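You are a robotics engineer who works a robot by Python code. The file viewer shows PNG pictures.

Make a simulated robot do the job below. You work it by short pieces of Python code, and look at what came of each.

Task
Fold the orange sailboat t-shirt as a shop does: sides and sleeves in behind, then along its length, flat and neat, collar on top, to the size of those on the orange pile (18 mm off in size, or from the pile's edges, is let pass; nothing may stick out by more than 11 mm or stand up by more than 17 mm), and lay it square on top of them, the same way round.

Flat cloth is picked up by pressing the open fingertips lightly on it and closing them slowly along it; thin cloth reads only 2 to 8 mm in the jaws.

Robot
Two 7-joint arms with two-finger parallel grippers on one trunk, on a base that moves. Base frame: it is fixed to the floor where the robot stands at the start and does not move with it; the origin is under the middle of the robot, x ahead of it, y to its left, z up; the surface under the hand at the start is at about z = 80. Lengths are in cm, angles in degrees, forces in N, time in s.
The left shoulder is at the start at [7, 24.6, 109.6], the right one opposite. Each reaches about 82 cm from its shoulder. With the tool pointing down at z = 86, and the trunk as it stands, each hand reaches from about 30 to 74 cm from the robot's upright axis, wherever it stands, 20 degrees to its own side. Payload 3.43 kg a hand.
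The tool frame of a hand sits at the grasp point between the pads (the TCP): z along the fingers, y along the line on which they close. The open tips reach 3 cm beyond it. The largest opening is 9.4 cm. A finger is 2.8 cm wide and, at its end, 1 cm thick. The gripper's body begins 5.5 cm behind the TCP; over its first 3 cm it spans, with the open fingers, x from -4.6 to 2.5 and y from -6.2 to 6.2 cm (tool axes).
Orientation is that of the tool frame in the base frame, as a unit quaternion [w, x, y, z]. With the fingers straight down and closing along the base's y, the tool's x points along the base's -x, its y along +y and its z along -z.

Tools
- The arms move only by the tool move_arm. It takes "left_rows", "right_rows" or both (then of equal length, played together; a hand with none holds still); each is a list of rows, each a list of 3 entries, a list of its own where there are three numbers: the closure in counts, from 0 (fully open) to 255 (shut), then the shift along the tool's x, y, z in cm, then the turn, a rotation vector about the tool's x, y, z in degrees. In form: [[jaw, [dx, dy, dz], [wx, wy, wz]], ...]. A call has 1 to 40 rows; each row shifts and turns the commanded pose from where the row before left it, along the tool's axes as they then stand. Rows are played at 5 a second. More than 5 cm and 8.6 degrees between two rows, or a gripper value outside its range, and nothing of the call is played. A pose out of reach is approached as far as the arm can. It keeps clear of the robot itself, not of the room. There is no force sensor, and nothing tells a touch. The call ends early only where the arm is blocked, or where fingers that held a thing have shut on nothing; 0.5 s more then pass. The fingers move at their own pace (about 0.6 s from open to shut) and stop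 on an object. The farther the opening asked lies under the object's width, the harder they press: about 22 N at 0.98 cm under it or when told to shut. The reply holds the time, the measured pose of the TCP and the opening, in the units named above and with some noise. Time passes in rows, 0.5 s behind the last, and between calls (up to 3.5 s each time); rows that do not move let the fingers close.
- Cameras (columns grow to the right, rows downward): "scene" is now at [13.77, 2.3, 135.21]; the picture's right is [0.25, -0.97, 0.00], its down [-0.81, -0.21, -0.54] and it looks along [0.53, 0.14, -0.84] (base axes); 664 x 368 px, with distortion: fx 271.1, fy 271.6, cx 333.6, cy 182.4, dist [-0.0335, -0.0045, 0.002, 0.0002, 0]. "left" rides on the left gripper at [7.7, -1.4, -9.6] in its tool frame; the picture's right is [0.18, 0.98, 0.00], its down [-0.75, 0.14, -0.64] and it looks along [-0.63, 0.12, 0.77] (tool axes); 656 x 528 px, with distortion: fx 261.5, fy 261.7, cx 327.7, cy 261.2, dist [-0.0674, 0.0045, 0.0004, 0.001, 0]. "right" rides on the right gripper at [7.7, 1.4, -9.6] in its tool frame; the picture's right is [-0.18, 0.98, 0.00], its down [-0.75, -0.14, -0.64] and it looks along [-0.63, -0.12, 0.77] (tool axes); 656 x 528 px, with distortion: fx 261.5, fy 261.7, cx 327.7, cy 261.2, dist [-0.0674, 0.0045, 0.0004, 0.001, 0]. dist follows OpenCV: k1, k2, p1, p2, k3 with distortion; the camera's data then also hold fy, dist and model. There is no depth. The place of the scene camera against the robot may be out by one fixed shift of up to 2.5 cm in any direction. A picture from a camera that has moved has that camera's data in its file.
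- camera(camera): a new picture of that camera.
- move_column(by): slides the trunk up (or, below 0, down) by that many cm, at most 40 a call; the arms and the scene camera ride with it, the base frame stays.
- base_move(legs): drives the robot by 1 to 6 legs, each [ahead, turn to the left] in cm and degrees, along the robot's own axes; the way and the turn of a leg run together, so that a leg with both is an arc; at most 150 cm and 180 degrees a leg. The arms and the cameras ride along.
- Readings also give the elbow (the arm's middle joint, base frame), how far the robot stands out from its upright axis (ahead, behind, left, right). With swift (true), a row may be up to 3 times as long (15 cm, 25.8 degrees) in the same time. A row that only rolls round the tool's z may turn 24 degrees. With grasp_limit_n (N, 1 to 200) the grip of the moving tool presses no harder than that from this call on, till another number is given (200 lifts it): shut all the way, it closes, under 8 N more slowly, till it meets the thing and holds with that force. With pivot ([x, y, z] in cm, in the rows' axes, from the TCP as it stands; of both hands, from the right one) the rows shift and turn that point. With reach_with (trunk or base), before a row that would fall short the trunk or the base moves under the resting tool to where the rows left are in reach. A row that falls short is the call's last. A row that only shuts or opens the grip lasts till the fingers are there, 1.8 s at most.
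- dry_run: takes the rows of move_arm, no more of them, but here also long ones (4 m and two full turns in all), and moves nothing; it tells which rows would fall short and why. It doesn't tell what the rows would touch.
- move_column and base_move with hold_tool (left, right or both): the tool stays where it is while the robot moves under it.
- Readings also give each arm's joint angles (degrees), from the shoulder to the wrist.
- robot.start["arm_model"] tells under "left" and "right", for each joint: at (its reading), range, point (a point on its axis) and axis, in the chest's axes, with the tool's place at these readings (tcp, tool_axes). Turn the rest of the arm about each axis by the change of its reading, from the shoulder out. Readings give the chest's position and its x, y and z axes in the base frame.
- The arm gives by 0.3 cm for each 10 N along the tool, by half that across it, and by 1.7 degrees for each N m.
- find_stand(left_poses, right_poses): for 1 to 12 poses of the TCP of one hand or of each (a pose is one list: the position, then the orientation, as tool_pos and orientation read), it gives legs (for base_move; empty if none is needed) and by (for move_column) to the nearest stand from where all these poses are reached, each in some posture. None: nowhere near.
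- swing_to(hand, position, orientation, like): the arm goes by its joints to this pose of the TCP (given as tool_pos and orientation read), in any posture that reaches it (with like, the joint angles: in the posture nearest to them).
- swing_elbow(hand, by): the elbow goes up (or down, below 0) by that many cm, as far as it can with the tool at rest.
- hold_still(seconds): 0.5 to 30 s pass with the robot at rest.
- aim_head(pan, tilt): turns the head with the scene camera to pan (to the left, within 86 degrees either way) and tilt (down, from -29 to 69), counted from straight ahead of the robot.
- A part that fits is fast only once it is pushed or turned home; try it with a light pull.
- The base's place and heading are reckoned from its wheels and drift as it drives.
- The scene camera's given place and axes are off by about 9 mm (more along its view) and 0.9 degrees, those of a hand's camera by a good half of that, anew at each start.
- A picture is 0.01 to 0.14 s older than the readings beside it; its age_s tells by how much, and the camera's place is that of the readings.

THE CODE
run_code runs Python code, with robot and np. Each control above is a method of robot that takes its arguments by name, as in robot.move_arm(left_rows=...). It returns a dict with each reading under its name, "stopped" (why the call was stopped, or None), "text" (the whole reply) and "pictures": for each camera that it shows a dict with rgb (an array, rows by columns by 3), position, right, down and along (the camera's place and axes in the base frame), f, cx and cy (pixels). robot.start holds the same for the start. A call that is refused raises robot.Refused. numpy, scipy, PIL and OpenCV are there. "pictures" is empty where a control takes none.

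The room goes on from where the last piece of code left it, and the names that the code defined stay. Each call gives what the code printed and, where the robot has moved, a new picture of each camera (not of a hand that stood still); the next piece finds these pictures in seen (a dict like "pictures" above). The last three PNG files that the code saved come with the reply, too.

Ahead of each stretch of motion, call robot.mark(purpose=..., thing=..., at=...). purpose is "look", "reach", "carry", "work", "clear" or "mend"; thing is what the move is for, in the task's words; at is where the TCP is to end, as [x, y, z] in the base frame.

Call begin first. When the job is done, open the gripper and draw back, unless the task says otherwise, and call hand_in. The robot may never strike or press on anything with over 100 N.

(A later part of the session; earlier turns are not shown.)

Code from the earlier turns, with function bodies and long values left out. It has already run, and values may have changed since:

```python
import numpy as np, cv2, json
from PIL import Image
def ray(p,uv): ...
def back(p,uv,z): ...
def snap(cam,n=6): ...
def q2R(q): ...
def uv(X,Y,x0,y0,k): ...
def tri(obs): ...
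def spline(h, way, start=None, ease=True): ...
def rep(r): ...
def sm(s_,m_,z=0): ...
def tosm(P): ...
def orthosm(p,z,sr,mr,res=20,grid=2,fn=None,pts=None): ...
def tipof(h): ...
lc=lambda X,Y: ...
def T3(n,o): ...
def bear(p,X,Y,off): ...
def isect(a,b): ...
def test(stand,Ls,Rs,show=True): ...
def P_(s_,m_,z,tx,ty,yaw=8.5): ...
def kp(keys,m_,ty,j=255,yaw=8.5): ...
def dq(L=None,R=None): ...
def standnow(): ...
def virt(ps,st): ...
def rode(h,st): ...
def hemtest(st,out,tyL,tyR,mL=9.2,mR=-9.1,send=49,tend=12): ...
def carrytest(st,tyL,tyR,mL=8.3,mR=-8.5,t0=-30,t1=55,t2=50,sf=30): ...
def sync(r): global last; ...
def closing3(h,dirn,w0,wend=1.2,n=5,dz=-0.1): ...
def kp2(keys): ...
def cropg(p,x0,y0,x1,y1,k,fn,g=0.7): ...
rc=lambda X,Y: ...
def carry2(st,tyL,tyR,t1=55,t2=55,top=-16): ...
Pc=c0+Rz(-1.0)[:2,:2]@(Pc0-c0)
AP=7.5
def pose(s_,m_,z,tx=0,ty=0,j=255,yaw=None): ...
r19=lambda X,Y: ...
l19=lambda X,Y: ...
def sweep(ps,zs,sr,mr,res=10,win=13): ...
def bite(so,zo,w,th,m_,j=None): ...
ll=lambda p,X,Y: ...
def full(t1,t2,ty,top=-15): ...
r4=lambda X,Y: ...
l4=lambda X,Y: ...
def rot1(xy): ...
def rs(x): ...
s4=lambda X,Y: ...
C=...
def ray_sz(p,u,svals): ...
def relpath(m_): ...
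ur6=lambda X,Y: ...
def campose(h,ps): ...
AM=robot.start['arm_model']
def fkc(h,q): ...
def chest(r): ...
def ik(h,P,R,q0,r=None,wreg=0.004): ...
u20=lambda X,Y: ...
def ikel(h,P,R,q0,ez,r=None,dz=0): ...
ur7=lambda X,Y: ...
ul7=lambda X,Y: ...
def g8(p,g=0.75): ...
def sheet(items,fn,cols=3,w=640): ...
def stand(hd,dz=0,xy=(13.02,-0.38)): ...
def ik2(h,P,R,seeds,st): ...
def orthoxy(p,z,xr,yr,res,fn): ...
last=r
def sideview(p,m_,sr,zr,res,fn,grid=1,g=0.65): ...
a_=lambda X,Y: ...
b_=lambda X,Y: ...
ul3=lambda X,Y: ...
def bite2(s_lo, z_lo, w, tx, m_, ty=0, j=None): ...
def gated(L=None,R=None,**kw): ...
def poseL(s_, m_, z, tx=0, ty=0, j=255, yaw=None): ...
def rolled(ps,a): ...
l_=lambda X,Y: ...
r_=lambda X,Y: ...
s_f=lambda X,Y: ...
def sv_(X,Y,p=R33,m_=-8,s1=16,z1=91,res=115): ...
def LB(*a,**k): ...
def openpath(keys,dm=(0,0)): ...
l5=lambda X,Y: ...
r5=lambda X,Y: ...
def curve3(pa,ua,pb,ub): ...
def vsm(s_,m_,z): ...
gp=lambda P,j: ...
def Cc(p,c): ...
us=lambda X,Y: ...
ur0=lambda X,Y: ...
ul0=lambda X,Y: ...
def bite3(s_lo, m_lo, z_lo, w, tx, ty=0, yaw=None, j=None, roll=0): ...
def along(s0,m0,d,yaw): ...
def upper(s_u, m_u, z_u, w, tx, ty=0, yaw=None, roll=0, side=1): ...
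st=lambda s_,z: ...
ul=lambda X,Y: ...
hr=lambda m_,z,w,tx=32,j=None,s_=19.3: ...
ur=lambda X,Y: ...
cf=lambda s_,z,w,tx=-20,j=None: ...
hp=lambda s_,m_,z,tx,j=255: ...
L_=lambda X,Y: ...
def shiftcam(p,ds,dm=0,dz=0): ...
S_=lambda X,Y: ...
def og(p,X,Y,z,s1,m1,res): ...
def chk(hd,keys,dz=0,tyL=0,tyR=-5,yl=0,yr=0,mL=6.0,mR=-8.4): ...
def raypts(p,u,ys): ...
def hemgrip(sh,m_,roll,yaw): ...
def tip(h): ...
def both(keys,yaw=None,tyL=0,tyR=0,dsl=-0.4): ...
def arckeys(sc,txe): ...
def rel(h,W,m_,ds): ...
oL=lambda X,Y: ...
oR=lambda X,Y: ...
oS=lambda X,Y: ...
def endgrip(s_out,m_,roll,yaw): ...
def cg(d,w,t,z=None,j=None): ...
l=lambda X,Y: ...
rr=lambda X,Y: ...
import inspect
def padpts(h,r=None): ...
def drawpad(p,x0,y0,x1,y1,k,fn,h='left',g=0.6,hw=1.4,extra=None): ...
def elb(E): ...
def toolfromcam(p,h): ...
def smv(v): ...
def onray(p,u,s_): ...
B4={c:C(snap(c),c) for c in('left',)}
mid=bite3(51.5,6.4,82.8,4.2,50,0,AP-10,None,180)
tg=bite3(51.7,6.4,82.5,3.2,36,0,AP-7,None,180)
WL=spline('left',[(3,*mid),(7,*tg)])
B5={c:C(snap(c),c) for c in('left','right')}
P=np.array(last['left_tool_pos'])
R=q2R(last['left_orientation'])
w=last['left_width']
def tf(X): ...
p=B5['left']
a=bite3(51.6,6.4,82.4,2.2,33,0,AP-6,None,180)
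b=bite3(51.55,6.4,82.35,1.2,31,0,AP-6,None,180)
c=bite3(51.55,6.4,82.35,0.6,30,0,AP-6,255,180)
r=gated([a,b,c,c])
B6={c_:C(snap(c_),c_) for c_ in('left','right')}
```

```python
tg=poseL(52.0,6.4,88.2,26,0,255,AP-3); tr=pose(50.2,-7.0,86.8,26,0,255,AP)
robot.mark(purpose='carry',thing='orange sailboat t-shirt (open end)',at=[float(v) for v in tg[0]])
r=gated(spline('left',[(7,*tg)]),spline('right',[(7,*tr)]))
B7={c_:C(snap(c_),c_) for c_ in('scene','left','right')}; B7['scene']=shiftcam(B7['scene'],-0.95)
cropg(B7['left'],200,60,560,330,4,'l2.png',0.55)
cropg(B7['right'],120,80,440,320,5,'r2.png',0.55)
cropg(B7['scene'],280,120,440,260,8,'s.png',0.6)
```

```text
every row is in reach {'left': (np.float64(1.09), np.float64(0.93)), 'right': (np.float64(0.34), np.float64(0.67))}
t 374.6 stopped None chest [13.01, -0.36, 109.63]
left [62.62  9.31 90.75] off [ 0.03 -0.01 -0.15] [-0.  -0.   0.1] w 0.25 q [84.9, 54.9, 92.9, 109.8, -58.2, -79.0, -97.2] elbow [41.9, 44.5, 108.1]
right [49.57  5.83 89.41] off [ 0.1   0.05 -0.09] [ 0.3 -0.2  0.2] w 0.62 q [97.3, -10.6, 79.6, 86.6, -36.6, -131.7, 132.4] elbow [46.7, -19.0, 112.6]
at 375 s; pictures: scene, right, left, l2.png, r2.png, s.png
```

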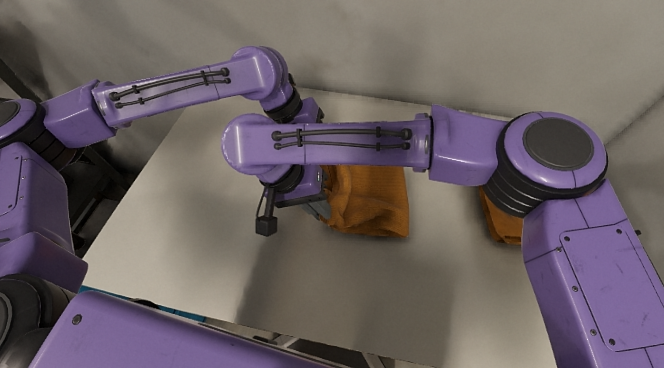

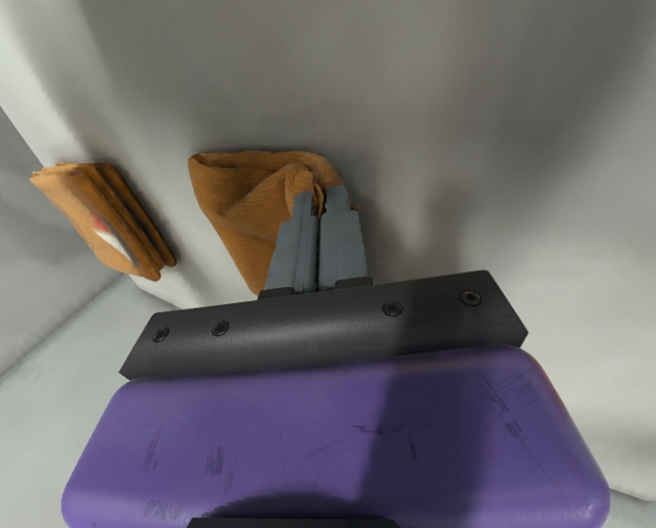

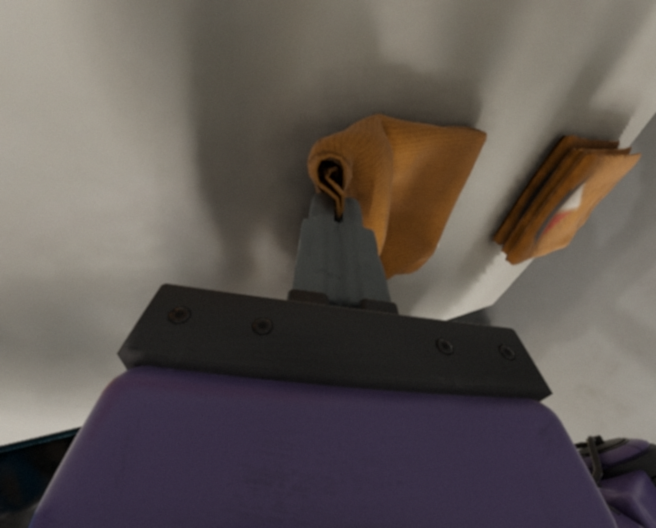

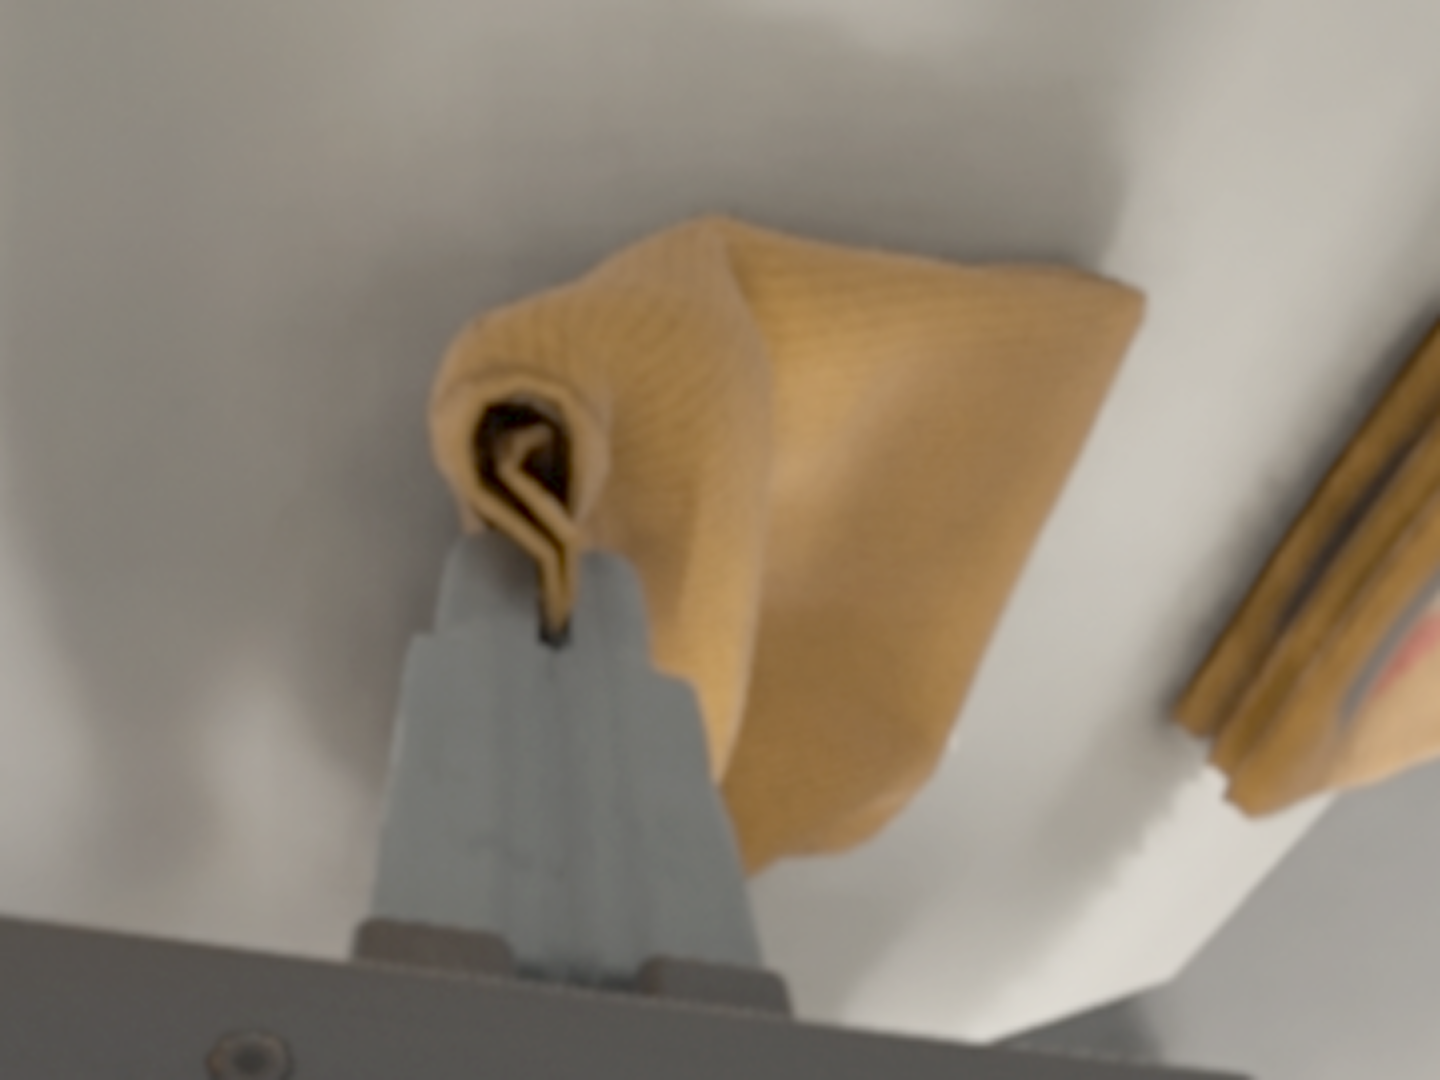

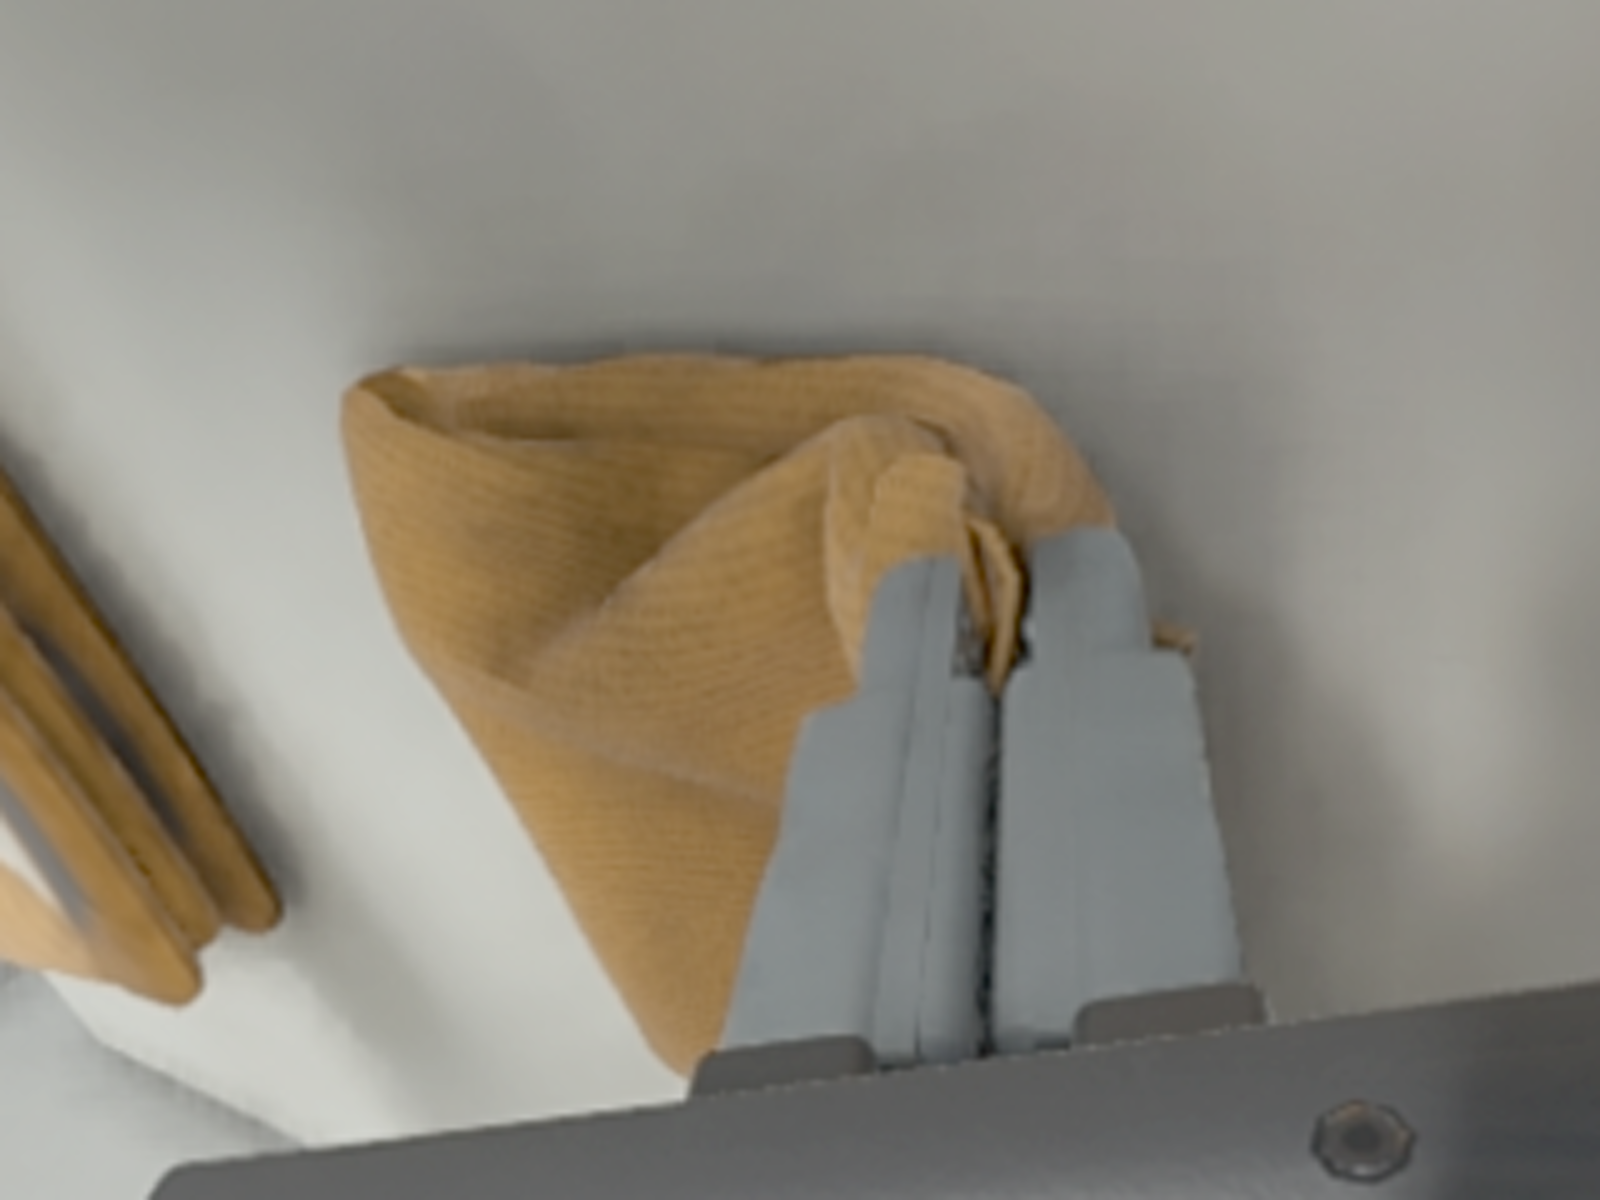

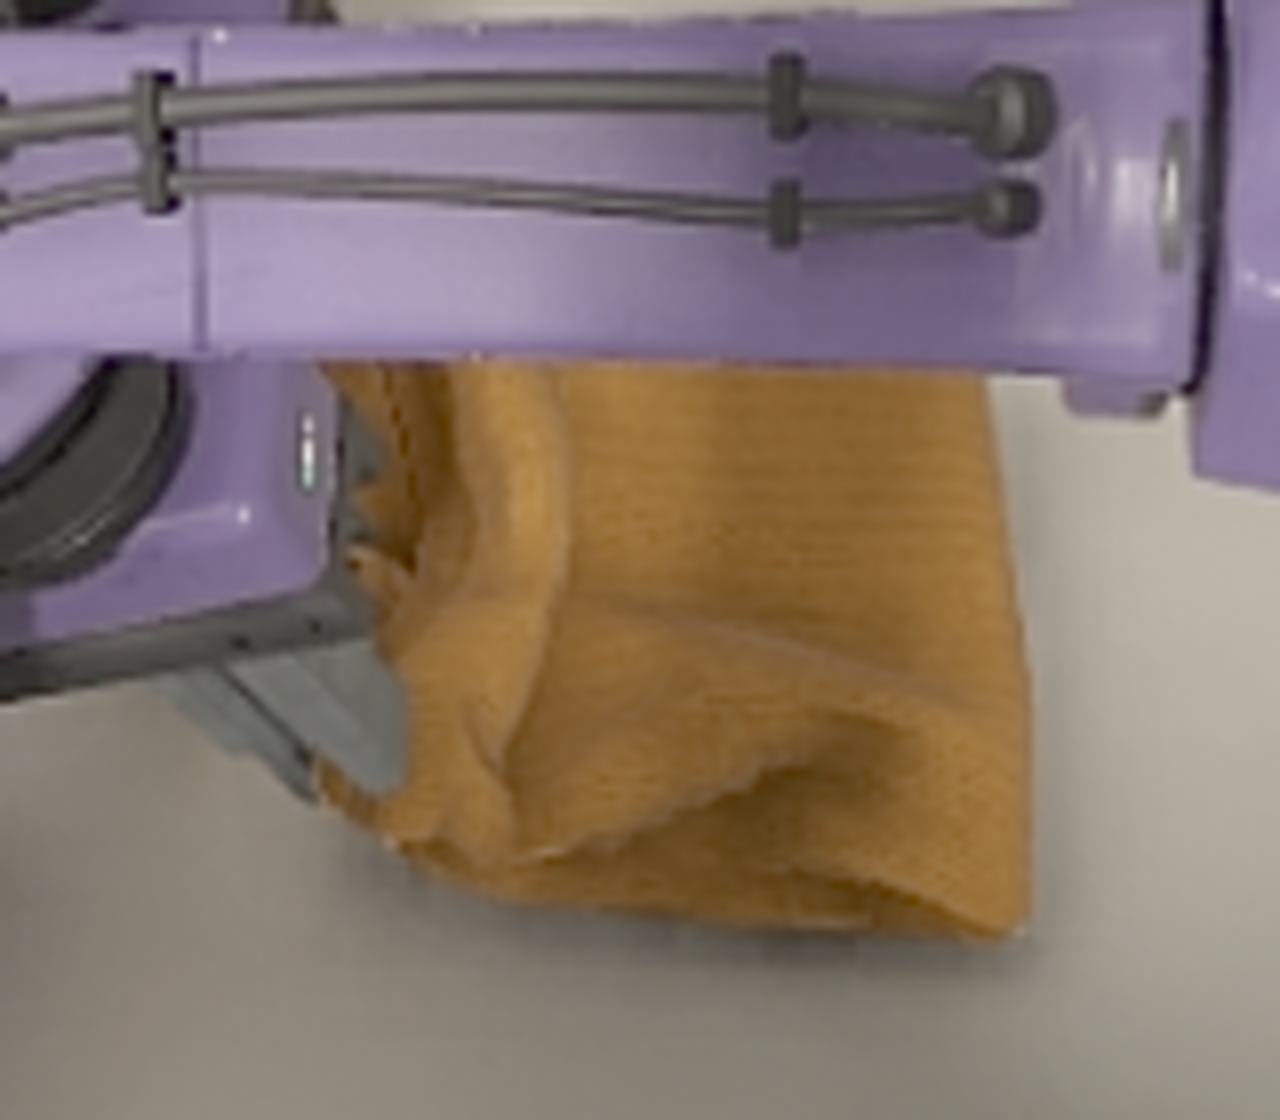

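```python
print(Pc, sm(-8,6.4)[:2], sm(-8,-7)[:2], AM['right']['range'])
qL0=np.array(last['left_joint angles'],float); qR0=np.array(last['right_joint angles'],float)
def chk2(seq,dz=0,mL=6.4,mR=-7.0,dl=1.3,pr=True):
    ql,qr=qL0.copy(),qR0.copy(); worst=0
    for (hd,s_,z,txl,txr,tyL,tyR) in seq:
        a=poseL(s_,mL,z+dl,txl,tyL,255,AP); b=pose(s_,mR,z,txr,tyR,255,AP)
        ql,el,PL=ik('left',a[0],a[1],ql,stand(hd,dz)); qr,er,PR=ik('right',b[0],b[1],qr,stand(hd,dz)); worst=max(worst,el,er)
        if pr: print(f'{hd:5.0f} {s_:5.1f} {z:5.1f} {txl:3.0f} {txr:3.0f} | L {el:4.1f}',ql.round(0).astype(int),PL[3].round(0),elb(PL[3]),f'| R {er:4.1f}',qr.round(0).astype(int),PR[3].round(0))
    return worst
seq=[(-3.7,46,94,24,24,0,0),(-3.7,40,99.5,16,16,0,0),(-3.7,33,103,8,8,0,0),(-20,33,103,8,8,0,0),(-36,33,103,8,8,0,0),(-52.6,33,103,8,8,0,0),
     (-52.6,24,107,4,4,0,0),(-52.6,15,107,0,0,0,0),(-52.6,8,102,0,0,0,0),(-52.6,0,96,5,-10,0,0),(-52.6,-5,91,10,-20,0,0),(-52.6,-7,88,15,-20,0,0)]
chk2(seq)
```

```text
[ 63.13918396 -44.38088291] [ 70.52864061 -51.47707417] [ 57.24327947 -53.22612515] [[-66.0, 170.0], [-23.0, 147.0], [-147.0, 147.0], [2.0, 144.0], [-164.0, 164.0], [-164.0, 164.0], [-172.0, 172.0]]
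   -4  46.0  94.0  24  24 | L  0.0 [ 95  43  93 104 -52 -86 -83] [ 46.  40. 112.] 23.7 | R  0.0 [ 107    0   84   96  -27 -134  132] [ 46. -24. 118.]
   -4  40.0  99.5  16  16 | L  0.0 [106  25  90  89 -42 -98 -74] [ 49.  32. 117.] 33.2 | R  0.0 [ 110   17   90  106  -23 -135  128] [ 45. -33. 119.]
   -4  33.0 103.0   8   8 | L  0.0 [ 111    4   88   65  -32 -111  -71] [ 49.  21. 120.] 43.0 | R  0.0 [ 109   34   97  113  -20 -136  120] [ 41. -41. 118.]
  -20  33.0 103.0   8   8 | L  0.0 [ 115   31   84   88  -33 -109  -60] [ 55.  24. 120.] 43.9 | R  0.0 [ 105   12  100   96  -25 -138  111] [ 36. -39. 118.]
  -36  33.0 103.0   8   8 | L  0.0 [ 121   57   80  106  -32 -114  -50] [ 59.  24. 119.] 45.3 | R  0.0 [ 103   -9  104   79  -31 -141  101] [ 31. -34. 116.]
  -53  33.0 103.0   8   8 | L  0.0 [ 127   85   81  120  -25 -132  -34] [ 62.  23. 112.] 46.9 | R  1.8 [ 123  -23   90   68  -28 -112   67] [ 22. -29. 123.]
  -53  24.0 107.0   4   4 | L  0.0 [ 125   62   81   99  -22 -133  -32] [ 64.  13. 118.] 56.7 | R  0.0 [ 120  -21   90   53  -22 -123   58] [ 22. -31. 123.]
  -53  15.0 107.0   0   0 | L  0.0 [ 119   42   80   76  -22 -133  -36] [ 63.   3. 121.] 64.7 | R  0.0 [ 115  -18   90   41  -22 -128   48] [ 22. -33. 121.]
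  -53   8.0 102.0   0   0 | L  0.0 [ 110   30   82   61  -32 -125  -45] [ 62.  -3. 118.] 69.2 | R  0.0 [ 108  -18   87   33  -31 -124   35] [ 22. -34. 118.]
  -53   0.0  96.0   5 -10 | L  0.0 [ 102   16   82   38  -43 -111  -61] [ 58. -10. 115.] 73.2 | R  2.7 [  98  -21   87   11  -32 -122   15] [ 24. -33. 113.]
  -53  -5.0  91.0  10 -20 | L  0.4 [  95    0   81   11  -46 -100  -78] [ 52. -16. 112.] 76.0 | R  6.7 [  92  -15   88   11  -31 -118    8] [ 22. -36. 111.]
  -53  -7.0  88.0  15 -20 | L  0.4 [ 92   0  80  11 -48 -90 -83] [ 52. -16. 110.] 75.9 | R  7.7 [  90  -14   87   11  -34 -114    4] [ 22. -37. 109.]
at 375 s; pictures: none, as the robot has not moved
```

```python
print(back(B7['scene'],np.array([[190,312],[380,353],[80,287]]),79.95).round(1))
print(robot.start['stands out'])
def feas(hd,s_,z,xy=(13.02,-0.38),dz=0):
    out=[]
    for h,m_,f,q0 in(('left',6.4,poseL,np.array([92,0,80,30,-48,-90,-83.])),('right',-7.0,pose,np.array([95,-10,88,30,-30,-110,10.]))):
        best=[]
        for tx in(-20,-10,0,10,20):
            for ty in(0,-6,-12,-18,-24,-30):
                a=f(s_,m_,z,tx,ty,255,AP); q,e,_=ik(h,a[0],a[1],q0,stand(hd,dz,xy))
                if e<0.05 and q[3]>20: best.append((tx,ty)); break
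        out.append(best)
    print(hd,xy,'L',out[0],'R',out[1])
for hd in(-45,-52.6,-60,-68): feas(hd,-6.5,88)
for hd in(-52.6,): feas(hd,-6.5,88,(16.0,-4.3)); feas(hd,-6.5,88,(18.0,-6.9))
```

```text
[[28.2 25.  80. ]
 [28.4 -9.7 80. ]
 [27.7 48.2 79.9]]
[56.0, 27.0, 52.0, 44.0]
-45 (13.02, -0.38) L [(20, -18)] R [(-20, -24), (-10, -12), (0, -6), (10, 0), (20, 0)]
-52.6 (13.02, -0.38) L [(10, -18), (20, 0)] R [(-10, -24), (0, -18), (10, -12), (20, -6)]
-60 (13.02, -0.38) L [(0, -18), (10, 0), (20, 0)] R [(0, -30), (10, -24), (20, -12)]
-68 (13.02, -0.38) L [(-10, -18), (0, 0), (10, 0), (20, 0)] R [(20, -30)]
-52.6 (16.0, -4.3) L [(0, -6), (10, 0), (20, 0)] R [(-20, -18), (-10, -12), (0, 0), (10, 0), (20, 0)]
-52.6 (18.0, -6.9) L [(-10, -12), (0, 0), (10, 0), (20, 0)] R [(-20, -6), (-10, 0), (0, 0), (10, 0), (20, 0)]
at 375 s; pictures: none, as the robot has not moved
```

```python
KR=[(8,46.3,93.6,22),(16,40.3,99.2,15),(24,33.5,102.8,8)]
KL=[(8,47.6,95.2,22),(16,41.0,101.0,15),(24,33.6,104.6,8)]
WL=spline('left',[(k,*poseL(s_,6.4,z,tx,0,255,AP)) for k,s_,z,tx in KL]); WR=spline('right',[(k,*pose(s_,-7.0,z,tx,0,255,AP)) for k,s_,z,tx in KR])
robot.mark(purpose='carry',thing='orange sailboat t-shirt',at=[float(v) for v in WR[-1][0]])
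r=gated(WL,WR)
B8={c_:C(snap(c_),c_) for c_ in('scene','left','right')}; B8['scene']=shiftcam(B8['scene'],-0.95)
cropg(B8['left'],200,60,520,330,4,'l2.png',0.55)
cropg(B8['right'],140,80,460,320,4,'r2.png',0.55)
cropg(B8['scene'],320,100,520,280,7,'s.png',0.6)
```

```text
every row is in reach {'left': (np.float64(1.27), np.float64(0.94)), 'right': (np.float64(1.19), np.float64(0.94))}
t 380.4 stopped None chest [13.02, -0.39, 109.61]
left [ 65.17  -9.89 107.49] off [ 0.13 -0.07 -0.08] [ 0.1  0.1 -0. ] w 0.25 q [111.8, 4.7, 87.8, 65.2, -31.6, -111.0, -71.0] elbow [48.5, 21.5, 120.3]
right [ 51.83 -11.71 105.64] off [ 0.06 -0.04 -0.13] [-0.  -0.   0.1] w 0.59 q [108.6, 33.8, 96.4, 112.6, -21.0, -135.8, 120.4] elbow [41.8, -40.6, 118.1]
at 381 s; pictures: scene, right, left, l2.png, r2.png, s.png
```

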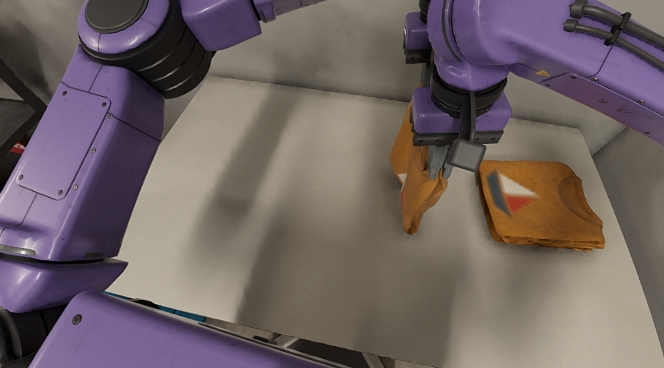

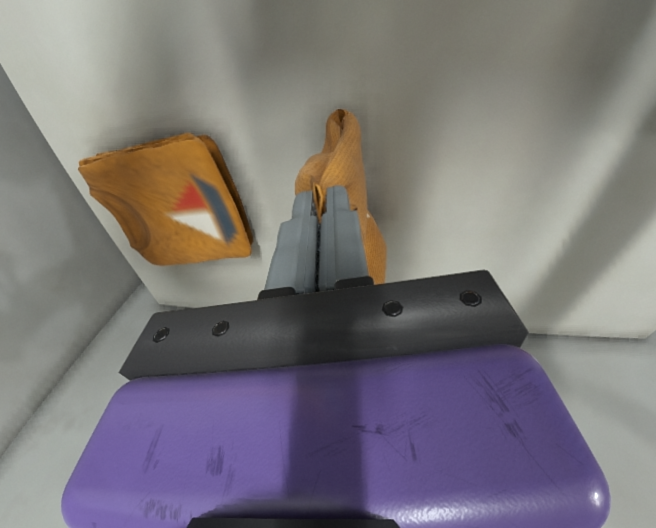

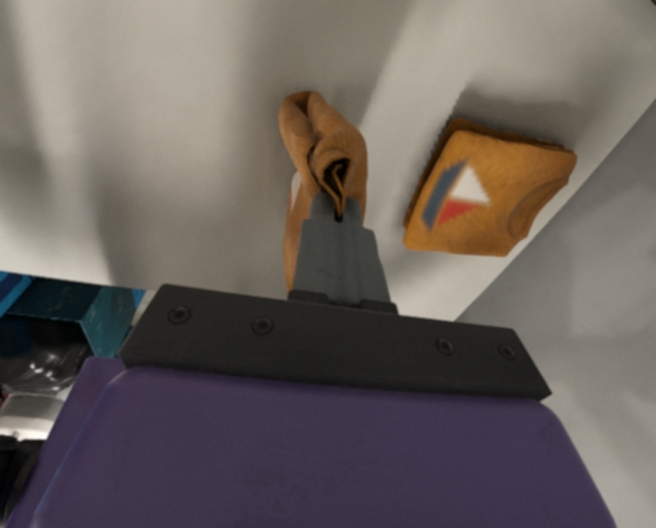

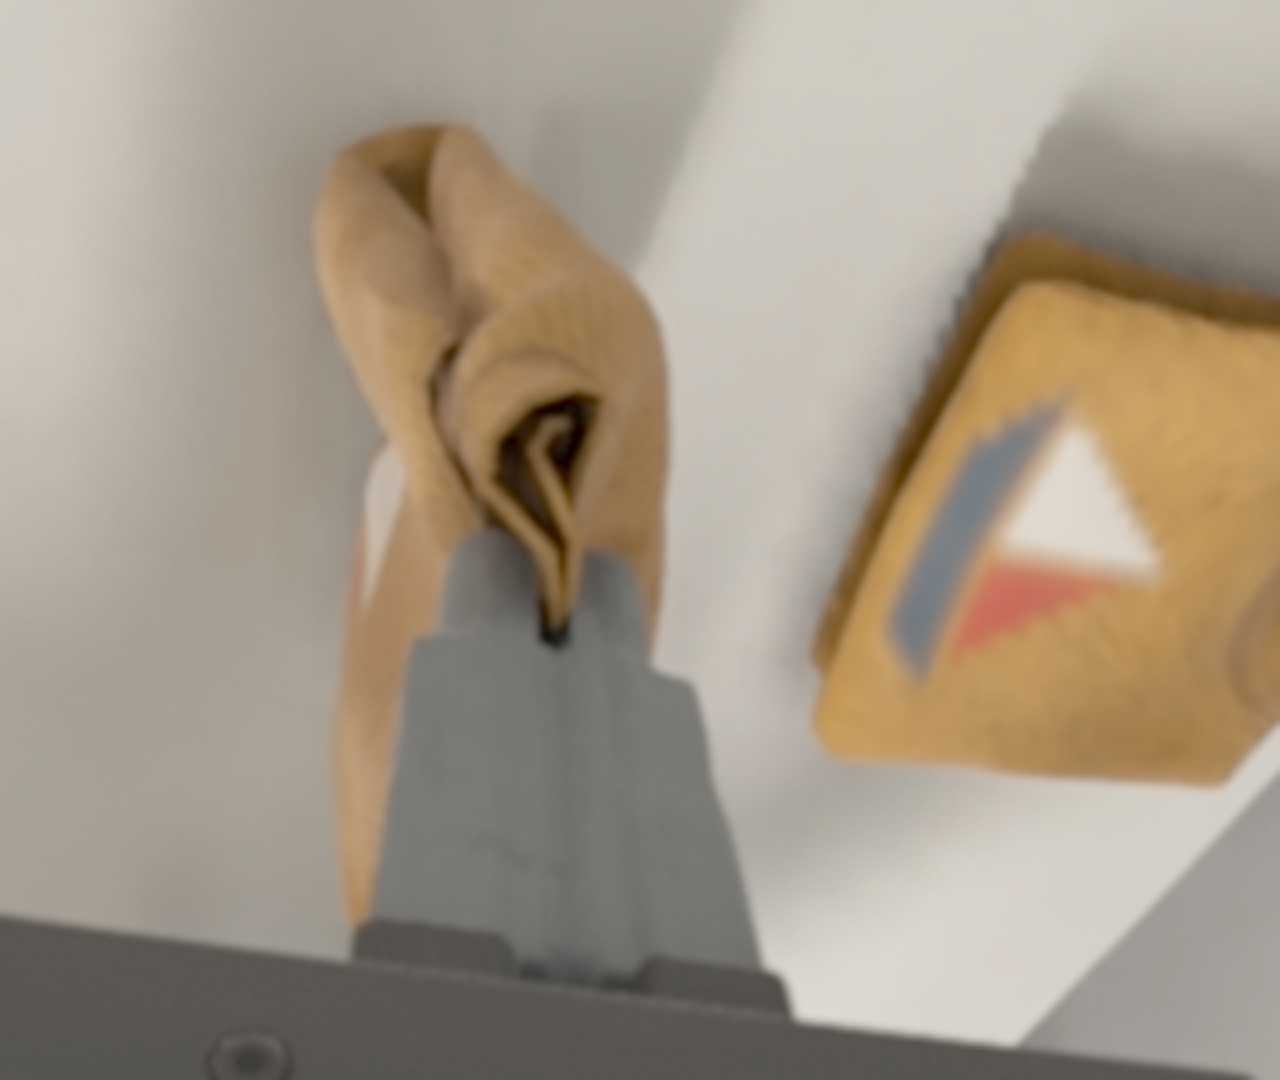

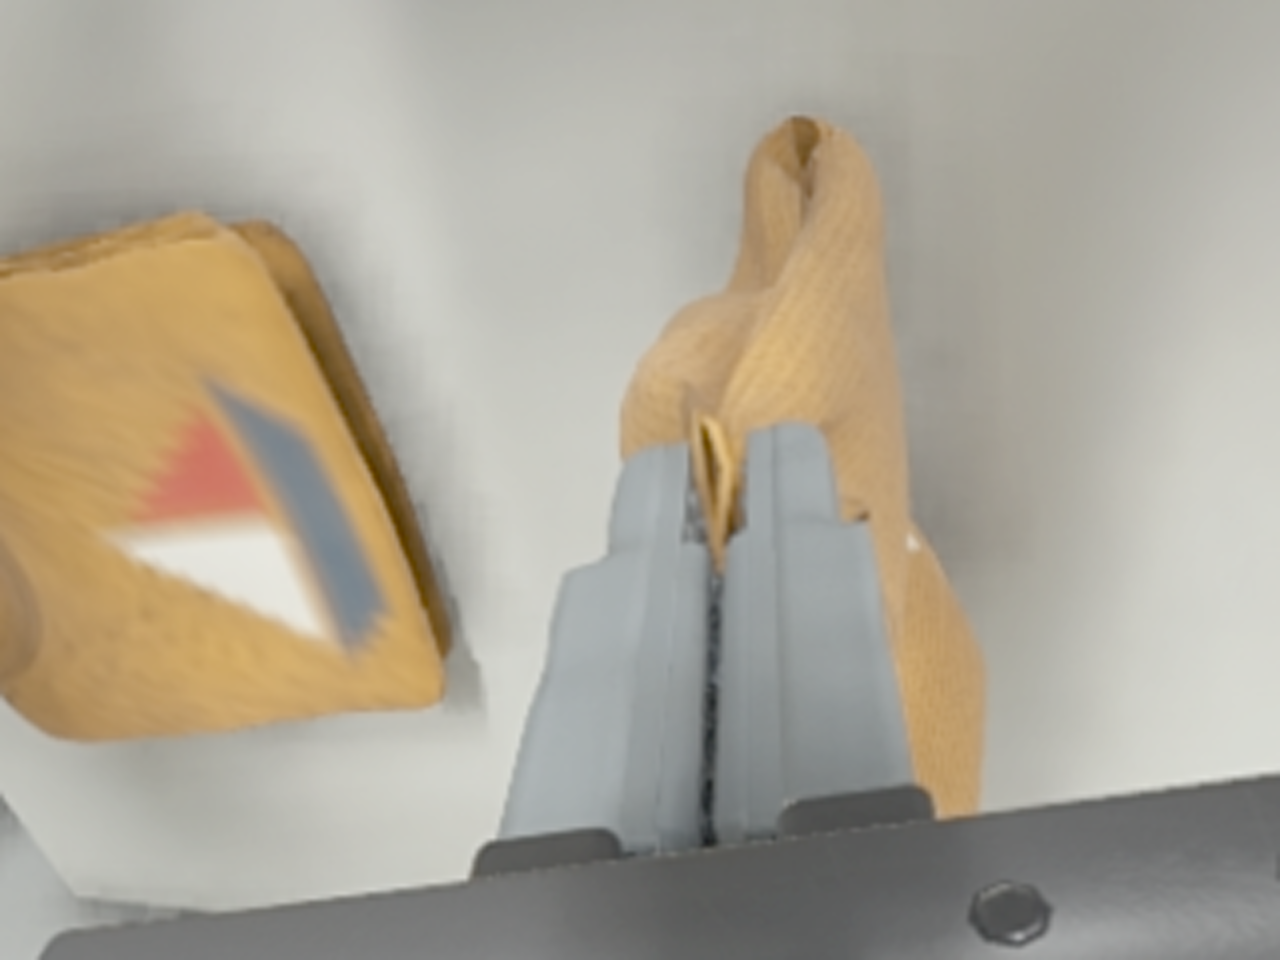

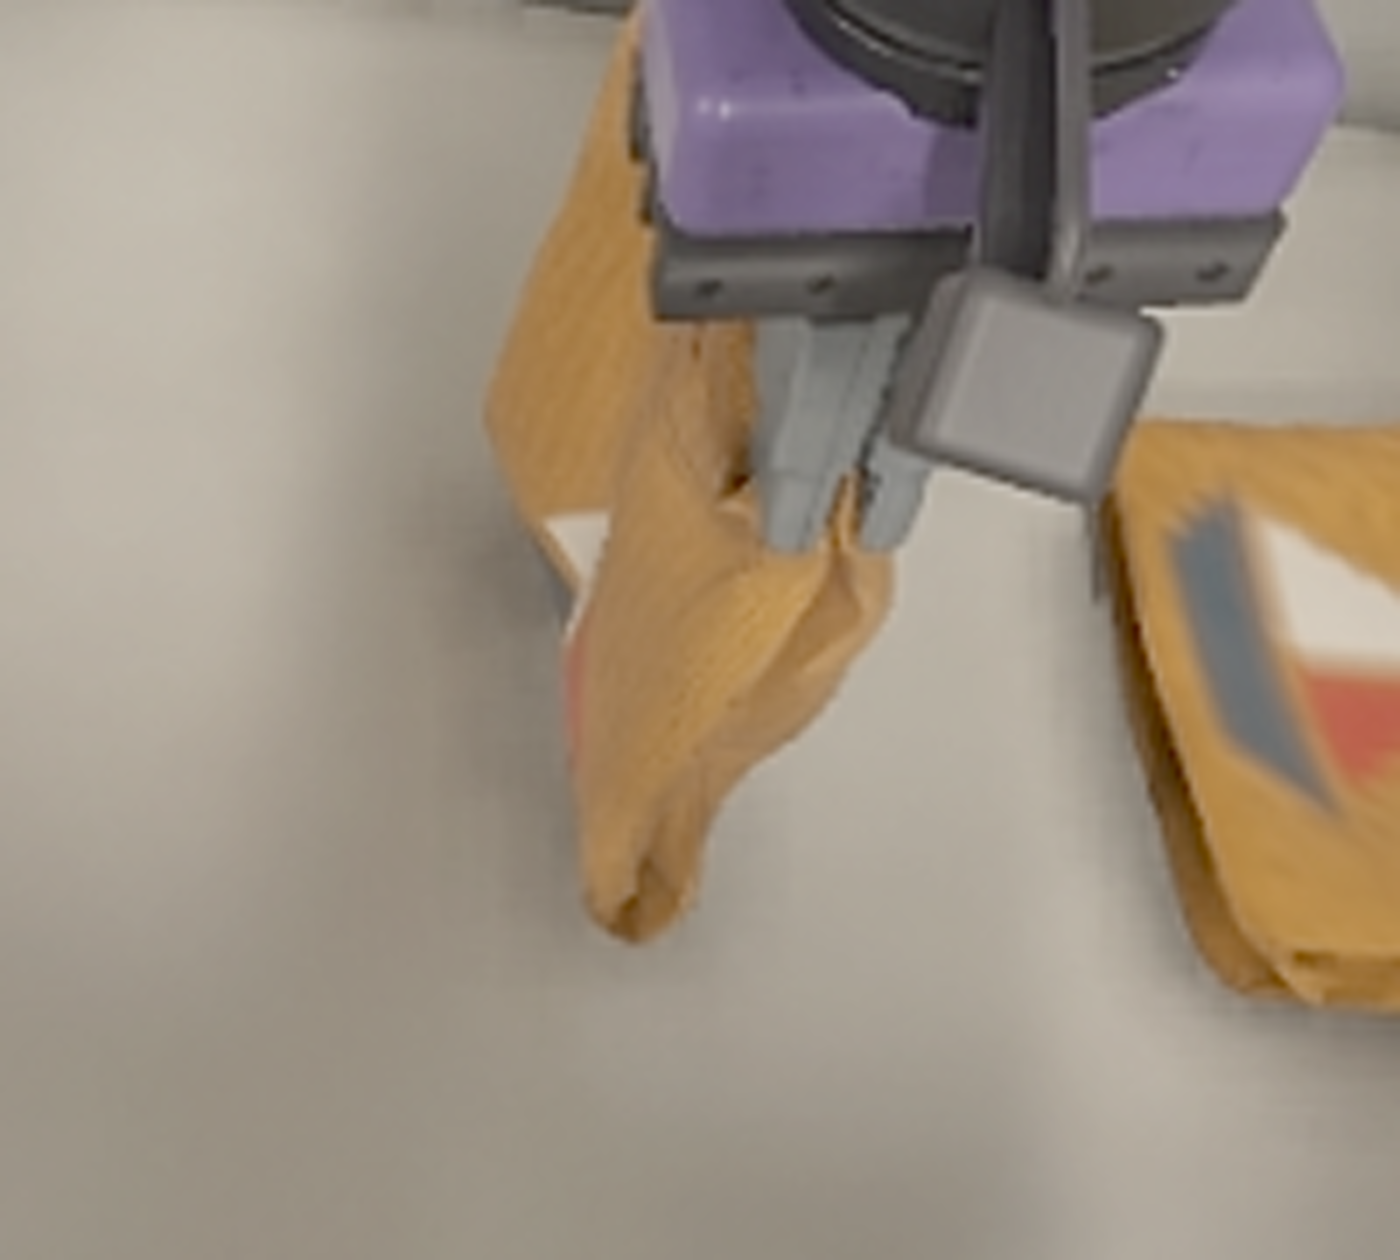

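```python
T3('near fold',[(B8['right'],uv(800,118,140,80,4)),(B8['scene'],uv(635,941,320,100,7))])
p=B8['left']; d=ray(p,uv(410,128,200,60,4))[0]
for z in(80,81,82,83): X=back(p,np.array([uv(410,128,200,60,4)]),z)[0]; print(z,tosm(X).round(1))
p=B8['right']
for z in(80,81,82,83): X=back(p,np.array([uv(800,118,140,80,4)]),z)[0]; print(z,tosm(X).round(1))
print(tosm(B8['left']['position']),B8['left']['position'][2],tosm(B8['right']['position']),B8['right']['position'][2])
o=[orthosm(B8[c],86.0,(-14,20),(-14,14),res=18,grid=2) for c in('left','right','scene')]
Image.fromarray(np.hstack(o)).save('o.png')
```

```text
near fold [32.15 -8.12] z 80.93 err 1.2
80 [34.2  9.1]
81 [34.3  9.2]
82 [34.3  9.4]
83 [34.4  9.5]
80 [32.2 -7.9]
81 [32.3 -8. ]
82 [32.4 -8.2]
83 [32.6 -8.4]
[36.88315729 13.50668096] 116.77730341742152 [ 36.79305556 -14.1644138 ] 115.35761673984554
at 381 s; pictures: o.png
```

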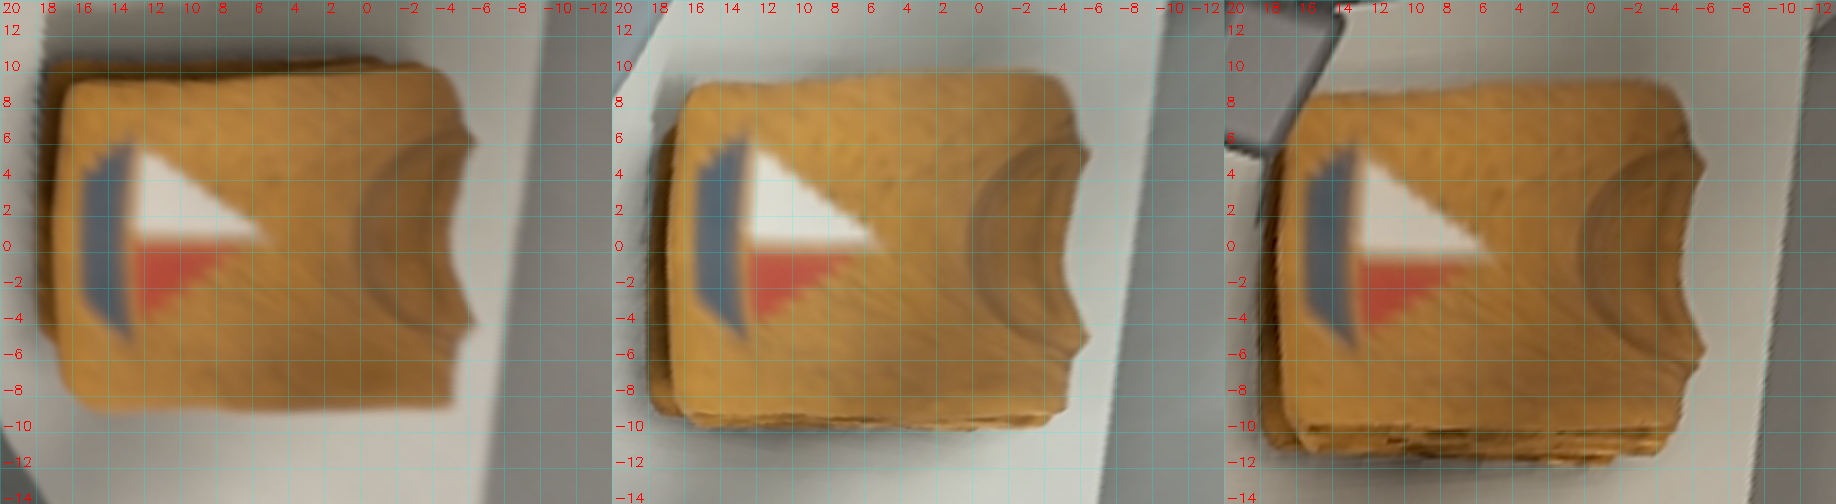

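```python
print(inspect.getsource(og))
L_,R_,S_=B8['left'],B8['right'],B8['scene']
def o3(n,a,b,c=None):
    obs=[(L_,og(L_,a[0],a[1],86.0,20,14,18)),(R_,og(R_,b[0]-612,b[1],86.0,20,14,18))]
    T3(n,obs)
    if c: T3('   +scene',obs+[(S_,og(S_,c[0]-1224,c[1],86.0,20,14,18))])
o3('far tip',(479,144),(1091,156),(1706,167))
o3('near tip',(478,324),(1091,336),(1707,351))
o3('sail top',(270,239),(882,248),(1492,256))
o3('hull near',(133,349),(745,343),(1355,354))
o3('sail far',(143,148),(755,143),(1365,156))
```

```text
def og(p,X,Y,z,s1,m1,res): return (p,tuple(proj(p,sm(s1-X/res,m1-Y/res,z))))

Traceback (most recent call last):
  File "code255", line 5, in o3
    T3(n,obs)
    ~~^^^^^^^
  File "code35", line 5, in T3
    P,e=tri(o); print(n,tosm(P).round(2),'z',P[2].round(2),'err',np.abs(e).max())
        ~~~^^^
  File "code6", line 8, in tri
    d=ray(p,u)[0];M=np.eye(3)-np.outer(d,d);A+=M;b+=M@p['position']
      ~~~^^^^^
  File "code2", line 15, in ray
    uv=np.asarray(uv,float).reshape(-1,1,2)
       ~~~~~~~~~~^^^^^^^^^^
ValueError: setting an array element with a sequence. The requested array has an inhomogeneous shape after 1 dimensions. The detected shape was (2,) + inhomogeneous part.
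at 381 s; pictures: none, as the robot has not moved
```

```python
def o3(n,a,b,c=None):
    obs=[og(L_,a[0],a[1],86.0,20,14,18),og(R_,b[0]-612,b[1],86.0,20,14,18)]
    T3(n,obs)
    if c: T3('   +scene',obs+[og(S_,c[0]-1224,c[1],86.0,20,14,18)])
o3('far tip',(479,144),(1091,156),(1706,167))
o3('near tip',(478,324),(1091,336),(1707,351))
o3('sail top',(270,239),(882,248),(1492,256))
o3('hull near',(133,349),(745,343),(1355,354))
o3('sail far',(143,148),(755,143),(1365,156))
o=[orthosm(B8[c],85.3,(-14,20),(-14,14),res=18,grid=2) for c in('left','right','scene')]
Image.fromarray(np.hstack(o)).save('o.png')
```

```text
far tip [-7.68  5.81] z 85.25 err 0.1
   +scene [-8.09  5.77] z 84.93 err 1.2
near tip [-7.66 -4.44] z 85.25 err 0.2
   +scene [-8.24 -4.61] z 84.82 err 1.9
sail top [4.41 0.49] z 85.44 err 0.1
   +scene [4.29 0.43] z 85.25 err 0.9
hull near [12.9  -5.17] z 86.35 err 0.0
   +scene [12.6  -5.35] z 85.94 err 2.3
sail far [12.3   5.85] z 86.29 err 0.0
   +scene [12.01  5.78] z 85.88 err 1.9
at 381 s; pictures: o.png
```

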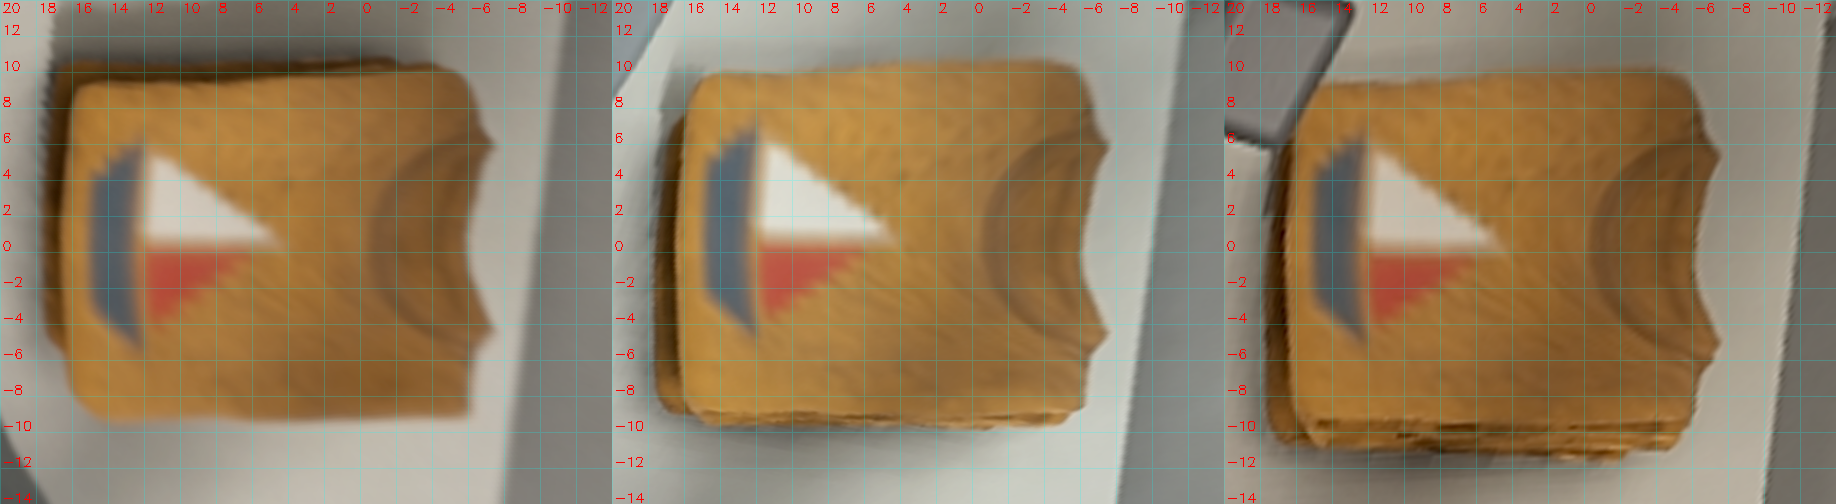

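```python
qL0=np.array(last['left_joint angles'],float); qR0=np.array(last['right_joint angles'],float)
for s_,tx,tyR in((28,10,-6),(27,10,-4),(29,8,-8)):
    print(s_,tx,tyR)
    chk2([(hd,s_,104.8,tx,tx,0,tyR) for hd in(-3.7,-20,-36,-46,-54)],dl=1.6)
```

```text
28 10 -6
   -4  28.0 104.8  10  10 | L  0.0 [ 112   -8   89   48  -30 -113  -74] [ 47.  15. 120.] 47.6 | R  0.0 [ 111   44   98  118  -22 -140  118] [ 39. -45. 118.]
  -20  28.0 104.8  10  10 | L  0.0 [ 115   22   85   76  -32 -109  -62] [ 55.  19. 121.] 47.8 | R  0.0 [ 105   21  103  103  -29 -140  108] [ 34. -42. 117.]
  -36  28.0 104.8  10  10 | L  0.0 [ 121   48   80   96  -32 -111  -51] [ 60.  20. 120.] 49.3 | R  0.0 [ 101   -1  107   86  -36 -141   98] [ 29. -38. 116.]
  -46  28.0 104.8  10  10 | L  0.0 [ 126   64   78  106  -31 -118  -44] [ 62.  20. 118.] 50.3 | R  0.0 [ 100  -14  110   75  -41 -142   90] [ 26. -35. 115.]
  -54  28.0 104.8  10  10 | L  0.0 [ 131   78   77  113  -27 -127  -36] [ 64.  19. 115.] 51.2 | R  0.0 [ 106  -23  106   66  -44 -131   75] [ 23. -32. 118.]
27 10 -4
   -4  27.0 104.8  10  10 | L  0.0 [ 112  -11   89   44  -30 -114  -74] [ 47.  14. 120.] 48.7 | R  0.0 [ 111   45   97  117  -20 -141  117] [ 38. -45. 118.]
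  -20  27.0 104.8  10  10 | L  0.0 [ 115   19   85   74  -32 -109  -62] [ 55.  18. 121.] 48.6 | R  0.0 [ 105   22  102  101  -27 -141  108] [ 34. -43. 118.]
  -36  27.0 104.8  10  10 | L  0.0 [ 121   46   80   94  -32 -111  -52] [ 60.  19. 121.] 50.1 | R  0.0 [ 102   -1  106   84  -34 -143   97] [ 29. -38. 116.]
  -46  27.0 104.8  10  10 | L  0.0 [ 126   62   78  105  -31 -117  -44] [ 62.  19. 118.] 51.1 | R  0.0 [ 100  -15  109   73  -39 -144   89] [ 26. -35. 116.]
  -54  27.0 104.8  10  10 | L  0.0 [ 131   76   77  112  -28 -125  -37] [ 64.  18. 116.] 52.0 | R  0.0 [ 109  -23  103   63  -40 -129   72] [ 23. -32. 119.]
29 8 -8
   -4  29.0 104.8   8   8 | L  0.0 [ 113   -7   89   49  -29 -115  -72] [ 47.  16. 121.] 47.4 | R  0.0 [ 109   44  101  120  -25 -137  117] [ 39. -45. 118.]
  -20  29.0 104.8   8   8 | L  0.0 [ 116   22   84   77  -30 -111  -61] [ 54.  19. 122.] 47.6 | R  0.0 [ 104   21  104  104  -32 -137  108] [ 34. -42. 117.]
  -36  29.0 104.8   8   8 | L  0.0 [ 122   48   79   97  -30 -114  -50] [ 60.  20. 121.] 49.1 | R  0.0 [ 100    0  108   88  -39 -138   97] [ 29. -39. 116.]
  -46  29.0 104.8   8   8 | L  0.0 [ 128   65   77  107  -28 -120  -42] [ 62.  20. 118.] 50.1 | R  0.0 [  99  -14  110   78  -44 -139   89] [ 26. -35. 115.]
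  -54  29.0 104.8   8   8 | L  0.0 [ 133   78   76  113  -25 -130  -34] [ 64.  19. 115.] 51.0 | R  0.0 [ 102  -23  110   69  -47 -133   79] [ 23. -32. 116.]
at 381 s; pictures: none, as the robot has not moved
```

```python
chk2([(hd,25.5,105.0,13,13,0,-5) for hd in(-3.7,-30,-53)],dl=1.7)
WL=spline('left',[(10,*poseL(25.9,6.4,106.7,13,0,255,AP))]); WR=spline('right',[(10,*pose(25.5,-7.0,105.0,13,-5,255,AP))])
robot.mark(purpose='carry',thing='orange sailboat t-shirt',at=[float(v) for v in WR[-1][0]])
r=gated(WL,WR)
r=robot.base_move(legs=[[0,-49.3]],hold_tool='both'); print(r['stopped'],r['robot x, y, heading']); rep(r); sync(r)
print(tip('left'),tip('right'),r['head pan, tilt'])
```

```text
-4  25.5 105.0  13  13 | L  0.0 [ 112  -12   90   42  -32 -111  -76] [ 47.  13. 120.] 49.1 | R  0.0 [ 113   46   95  118  -20 -143  117] [ 38. -45. 119.]
  -30  25.5 105.0  13  13 | L  0.0 [ 117   35   83   87  -34 -106  -57] [ 58.  19. 121.] 49.8 | R  0.0 [ 103    9  104   92  -32 -144  102] [ 30. -41. 117.]
  -53  25.5 105.0  13  13 | L  0.0 [ 126   74   80  110  -32 -120  -40] [ 64.  18. 116.] 52.3 | R  0.0 [ 100  -23  111   66  -46 -144   82] [ 24. -32. 115.]
every row is in reach {'left': (np.float64(0.92), np.float64(0.6)), 'right': (np.float64(0.96), np.float64(0.85))}
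t 383.2 stopped None chest [13.02, -0.41, 109.52]
left [ 66.15 -17.27 109.55] off [ 0.13 -0.07 -0.07] [ 0.3  0.3 -0.3] w 0.25 q [111.4, -11.7, 90.9, 42.1, -31.6, -111.4, -76.3] elbow [46.79, 13.4, 119.7]
right [ 52.61 -19.5  107.69] off [ 0.09 -0.12 -0.22] [ 0.4 -0.   0. ] w 0.59 q [114.7, 46.4, 93.4, 118.1, -21.0, -140.5, 114.4] elbow [37.2, -45.6, 118.9]
None [12.89, -0.27, -54.5]
t 391.3 stopped None chest [13.04, -0.36, 109.59]
left [ 65.72 -18.53 109.48] off [-0.3  -1.33 -0.14] [-0.2  0.1 -1.3] w 0.25 q [129.0, 74.3, 77.7, 110.9, -32.3, -119.3, -40.6] elbow [64.2, 17.0, 115.8]
right [ 52.12 -20.39 107.72] off [-0.4  -1.01 -0.19] [ 0.1  0.1 -1.6] w 0.59 q [101.0, -22.5, 109.9, 66.0, -45.8, -142.1, 80.7] elbow [22.7, -32.8, 115.5]
(np.float64(24.61), np.float64(5.91), np.float64(106.56)) (np.float64(24.55), np.float64(-7.56), np.float64(104.81)) [14.7, 57.1]
at 392 s; pictures: scene, right, left
```

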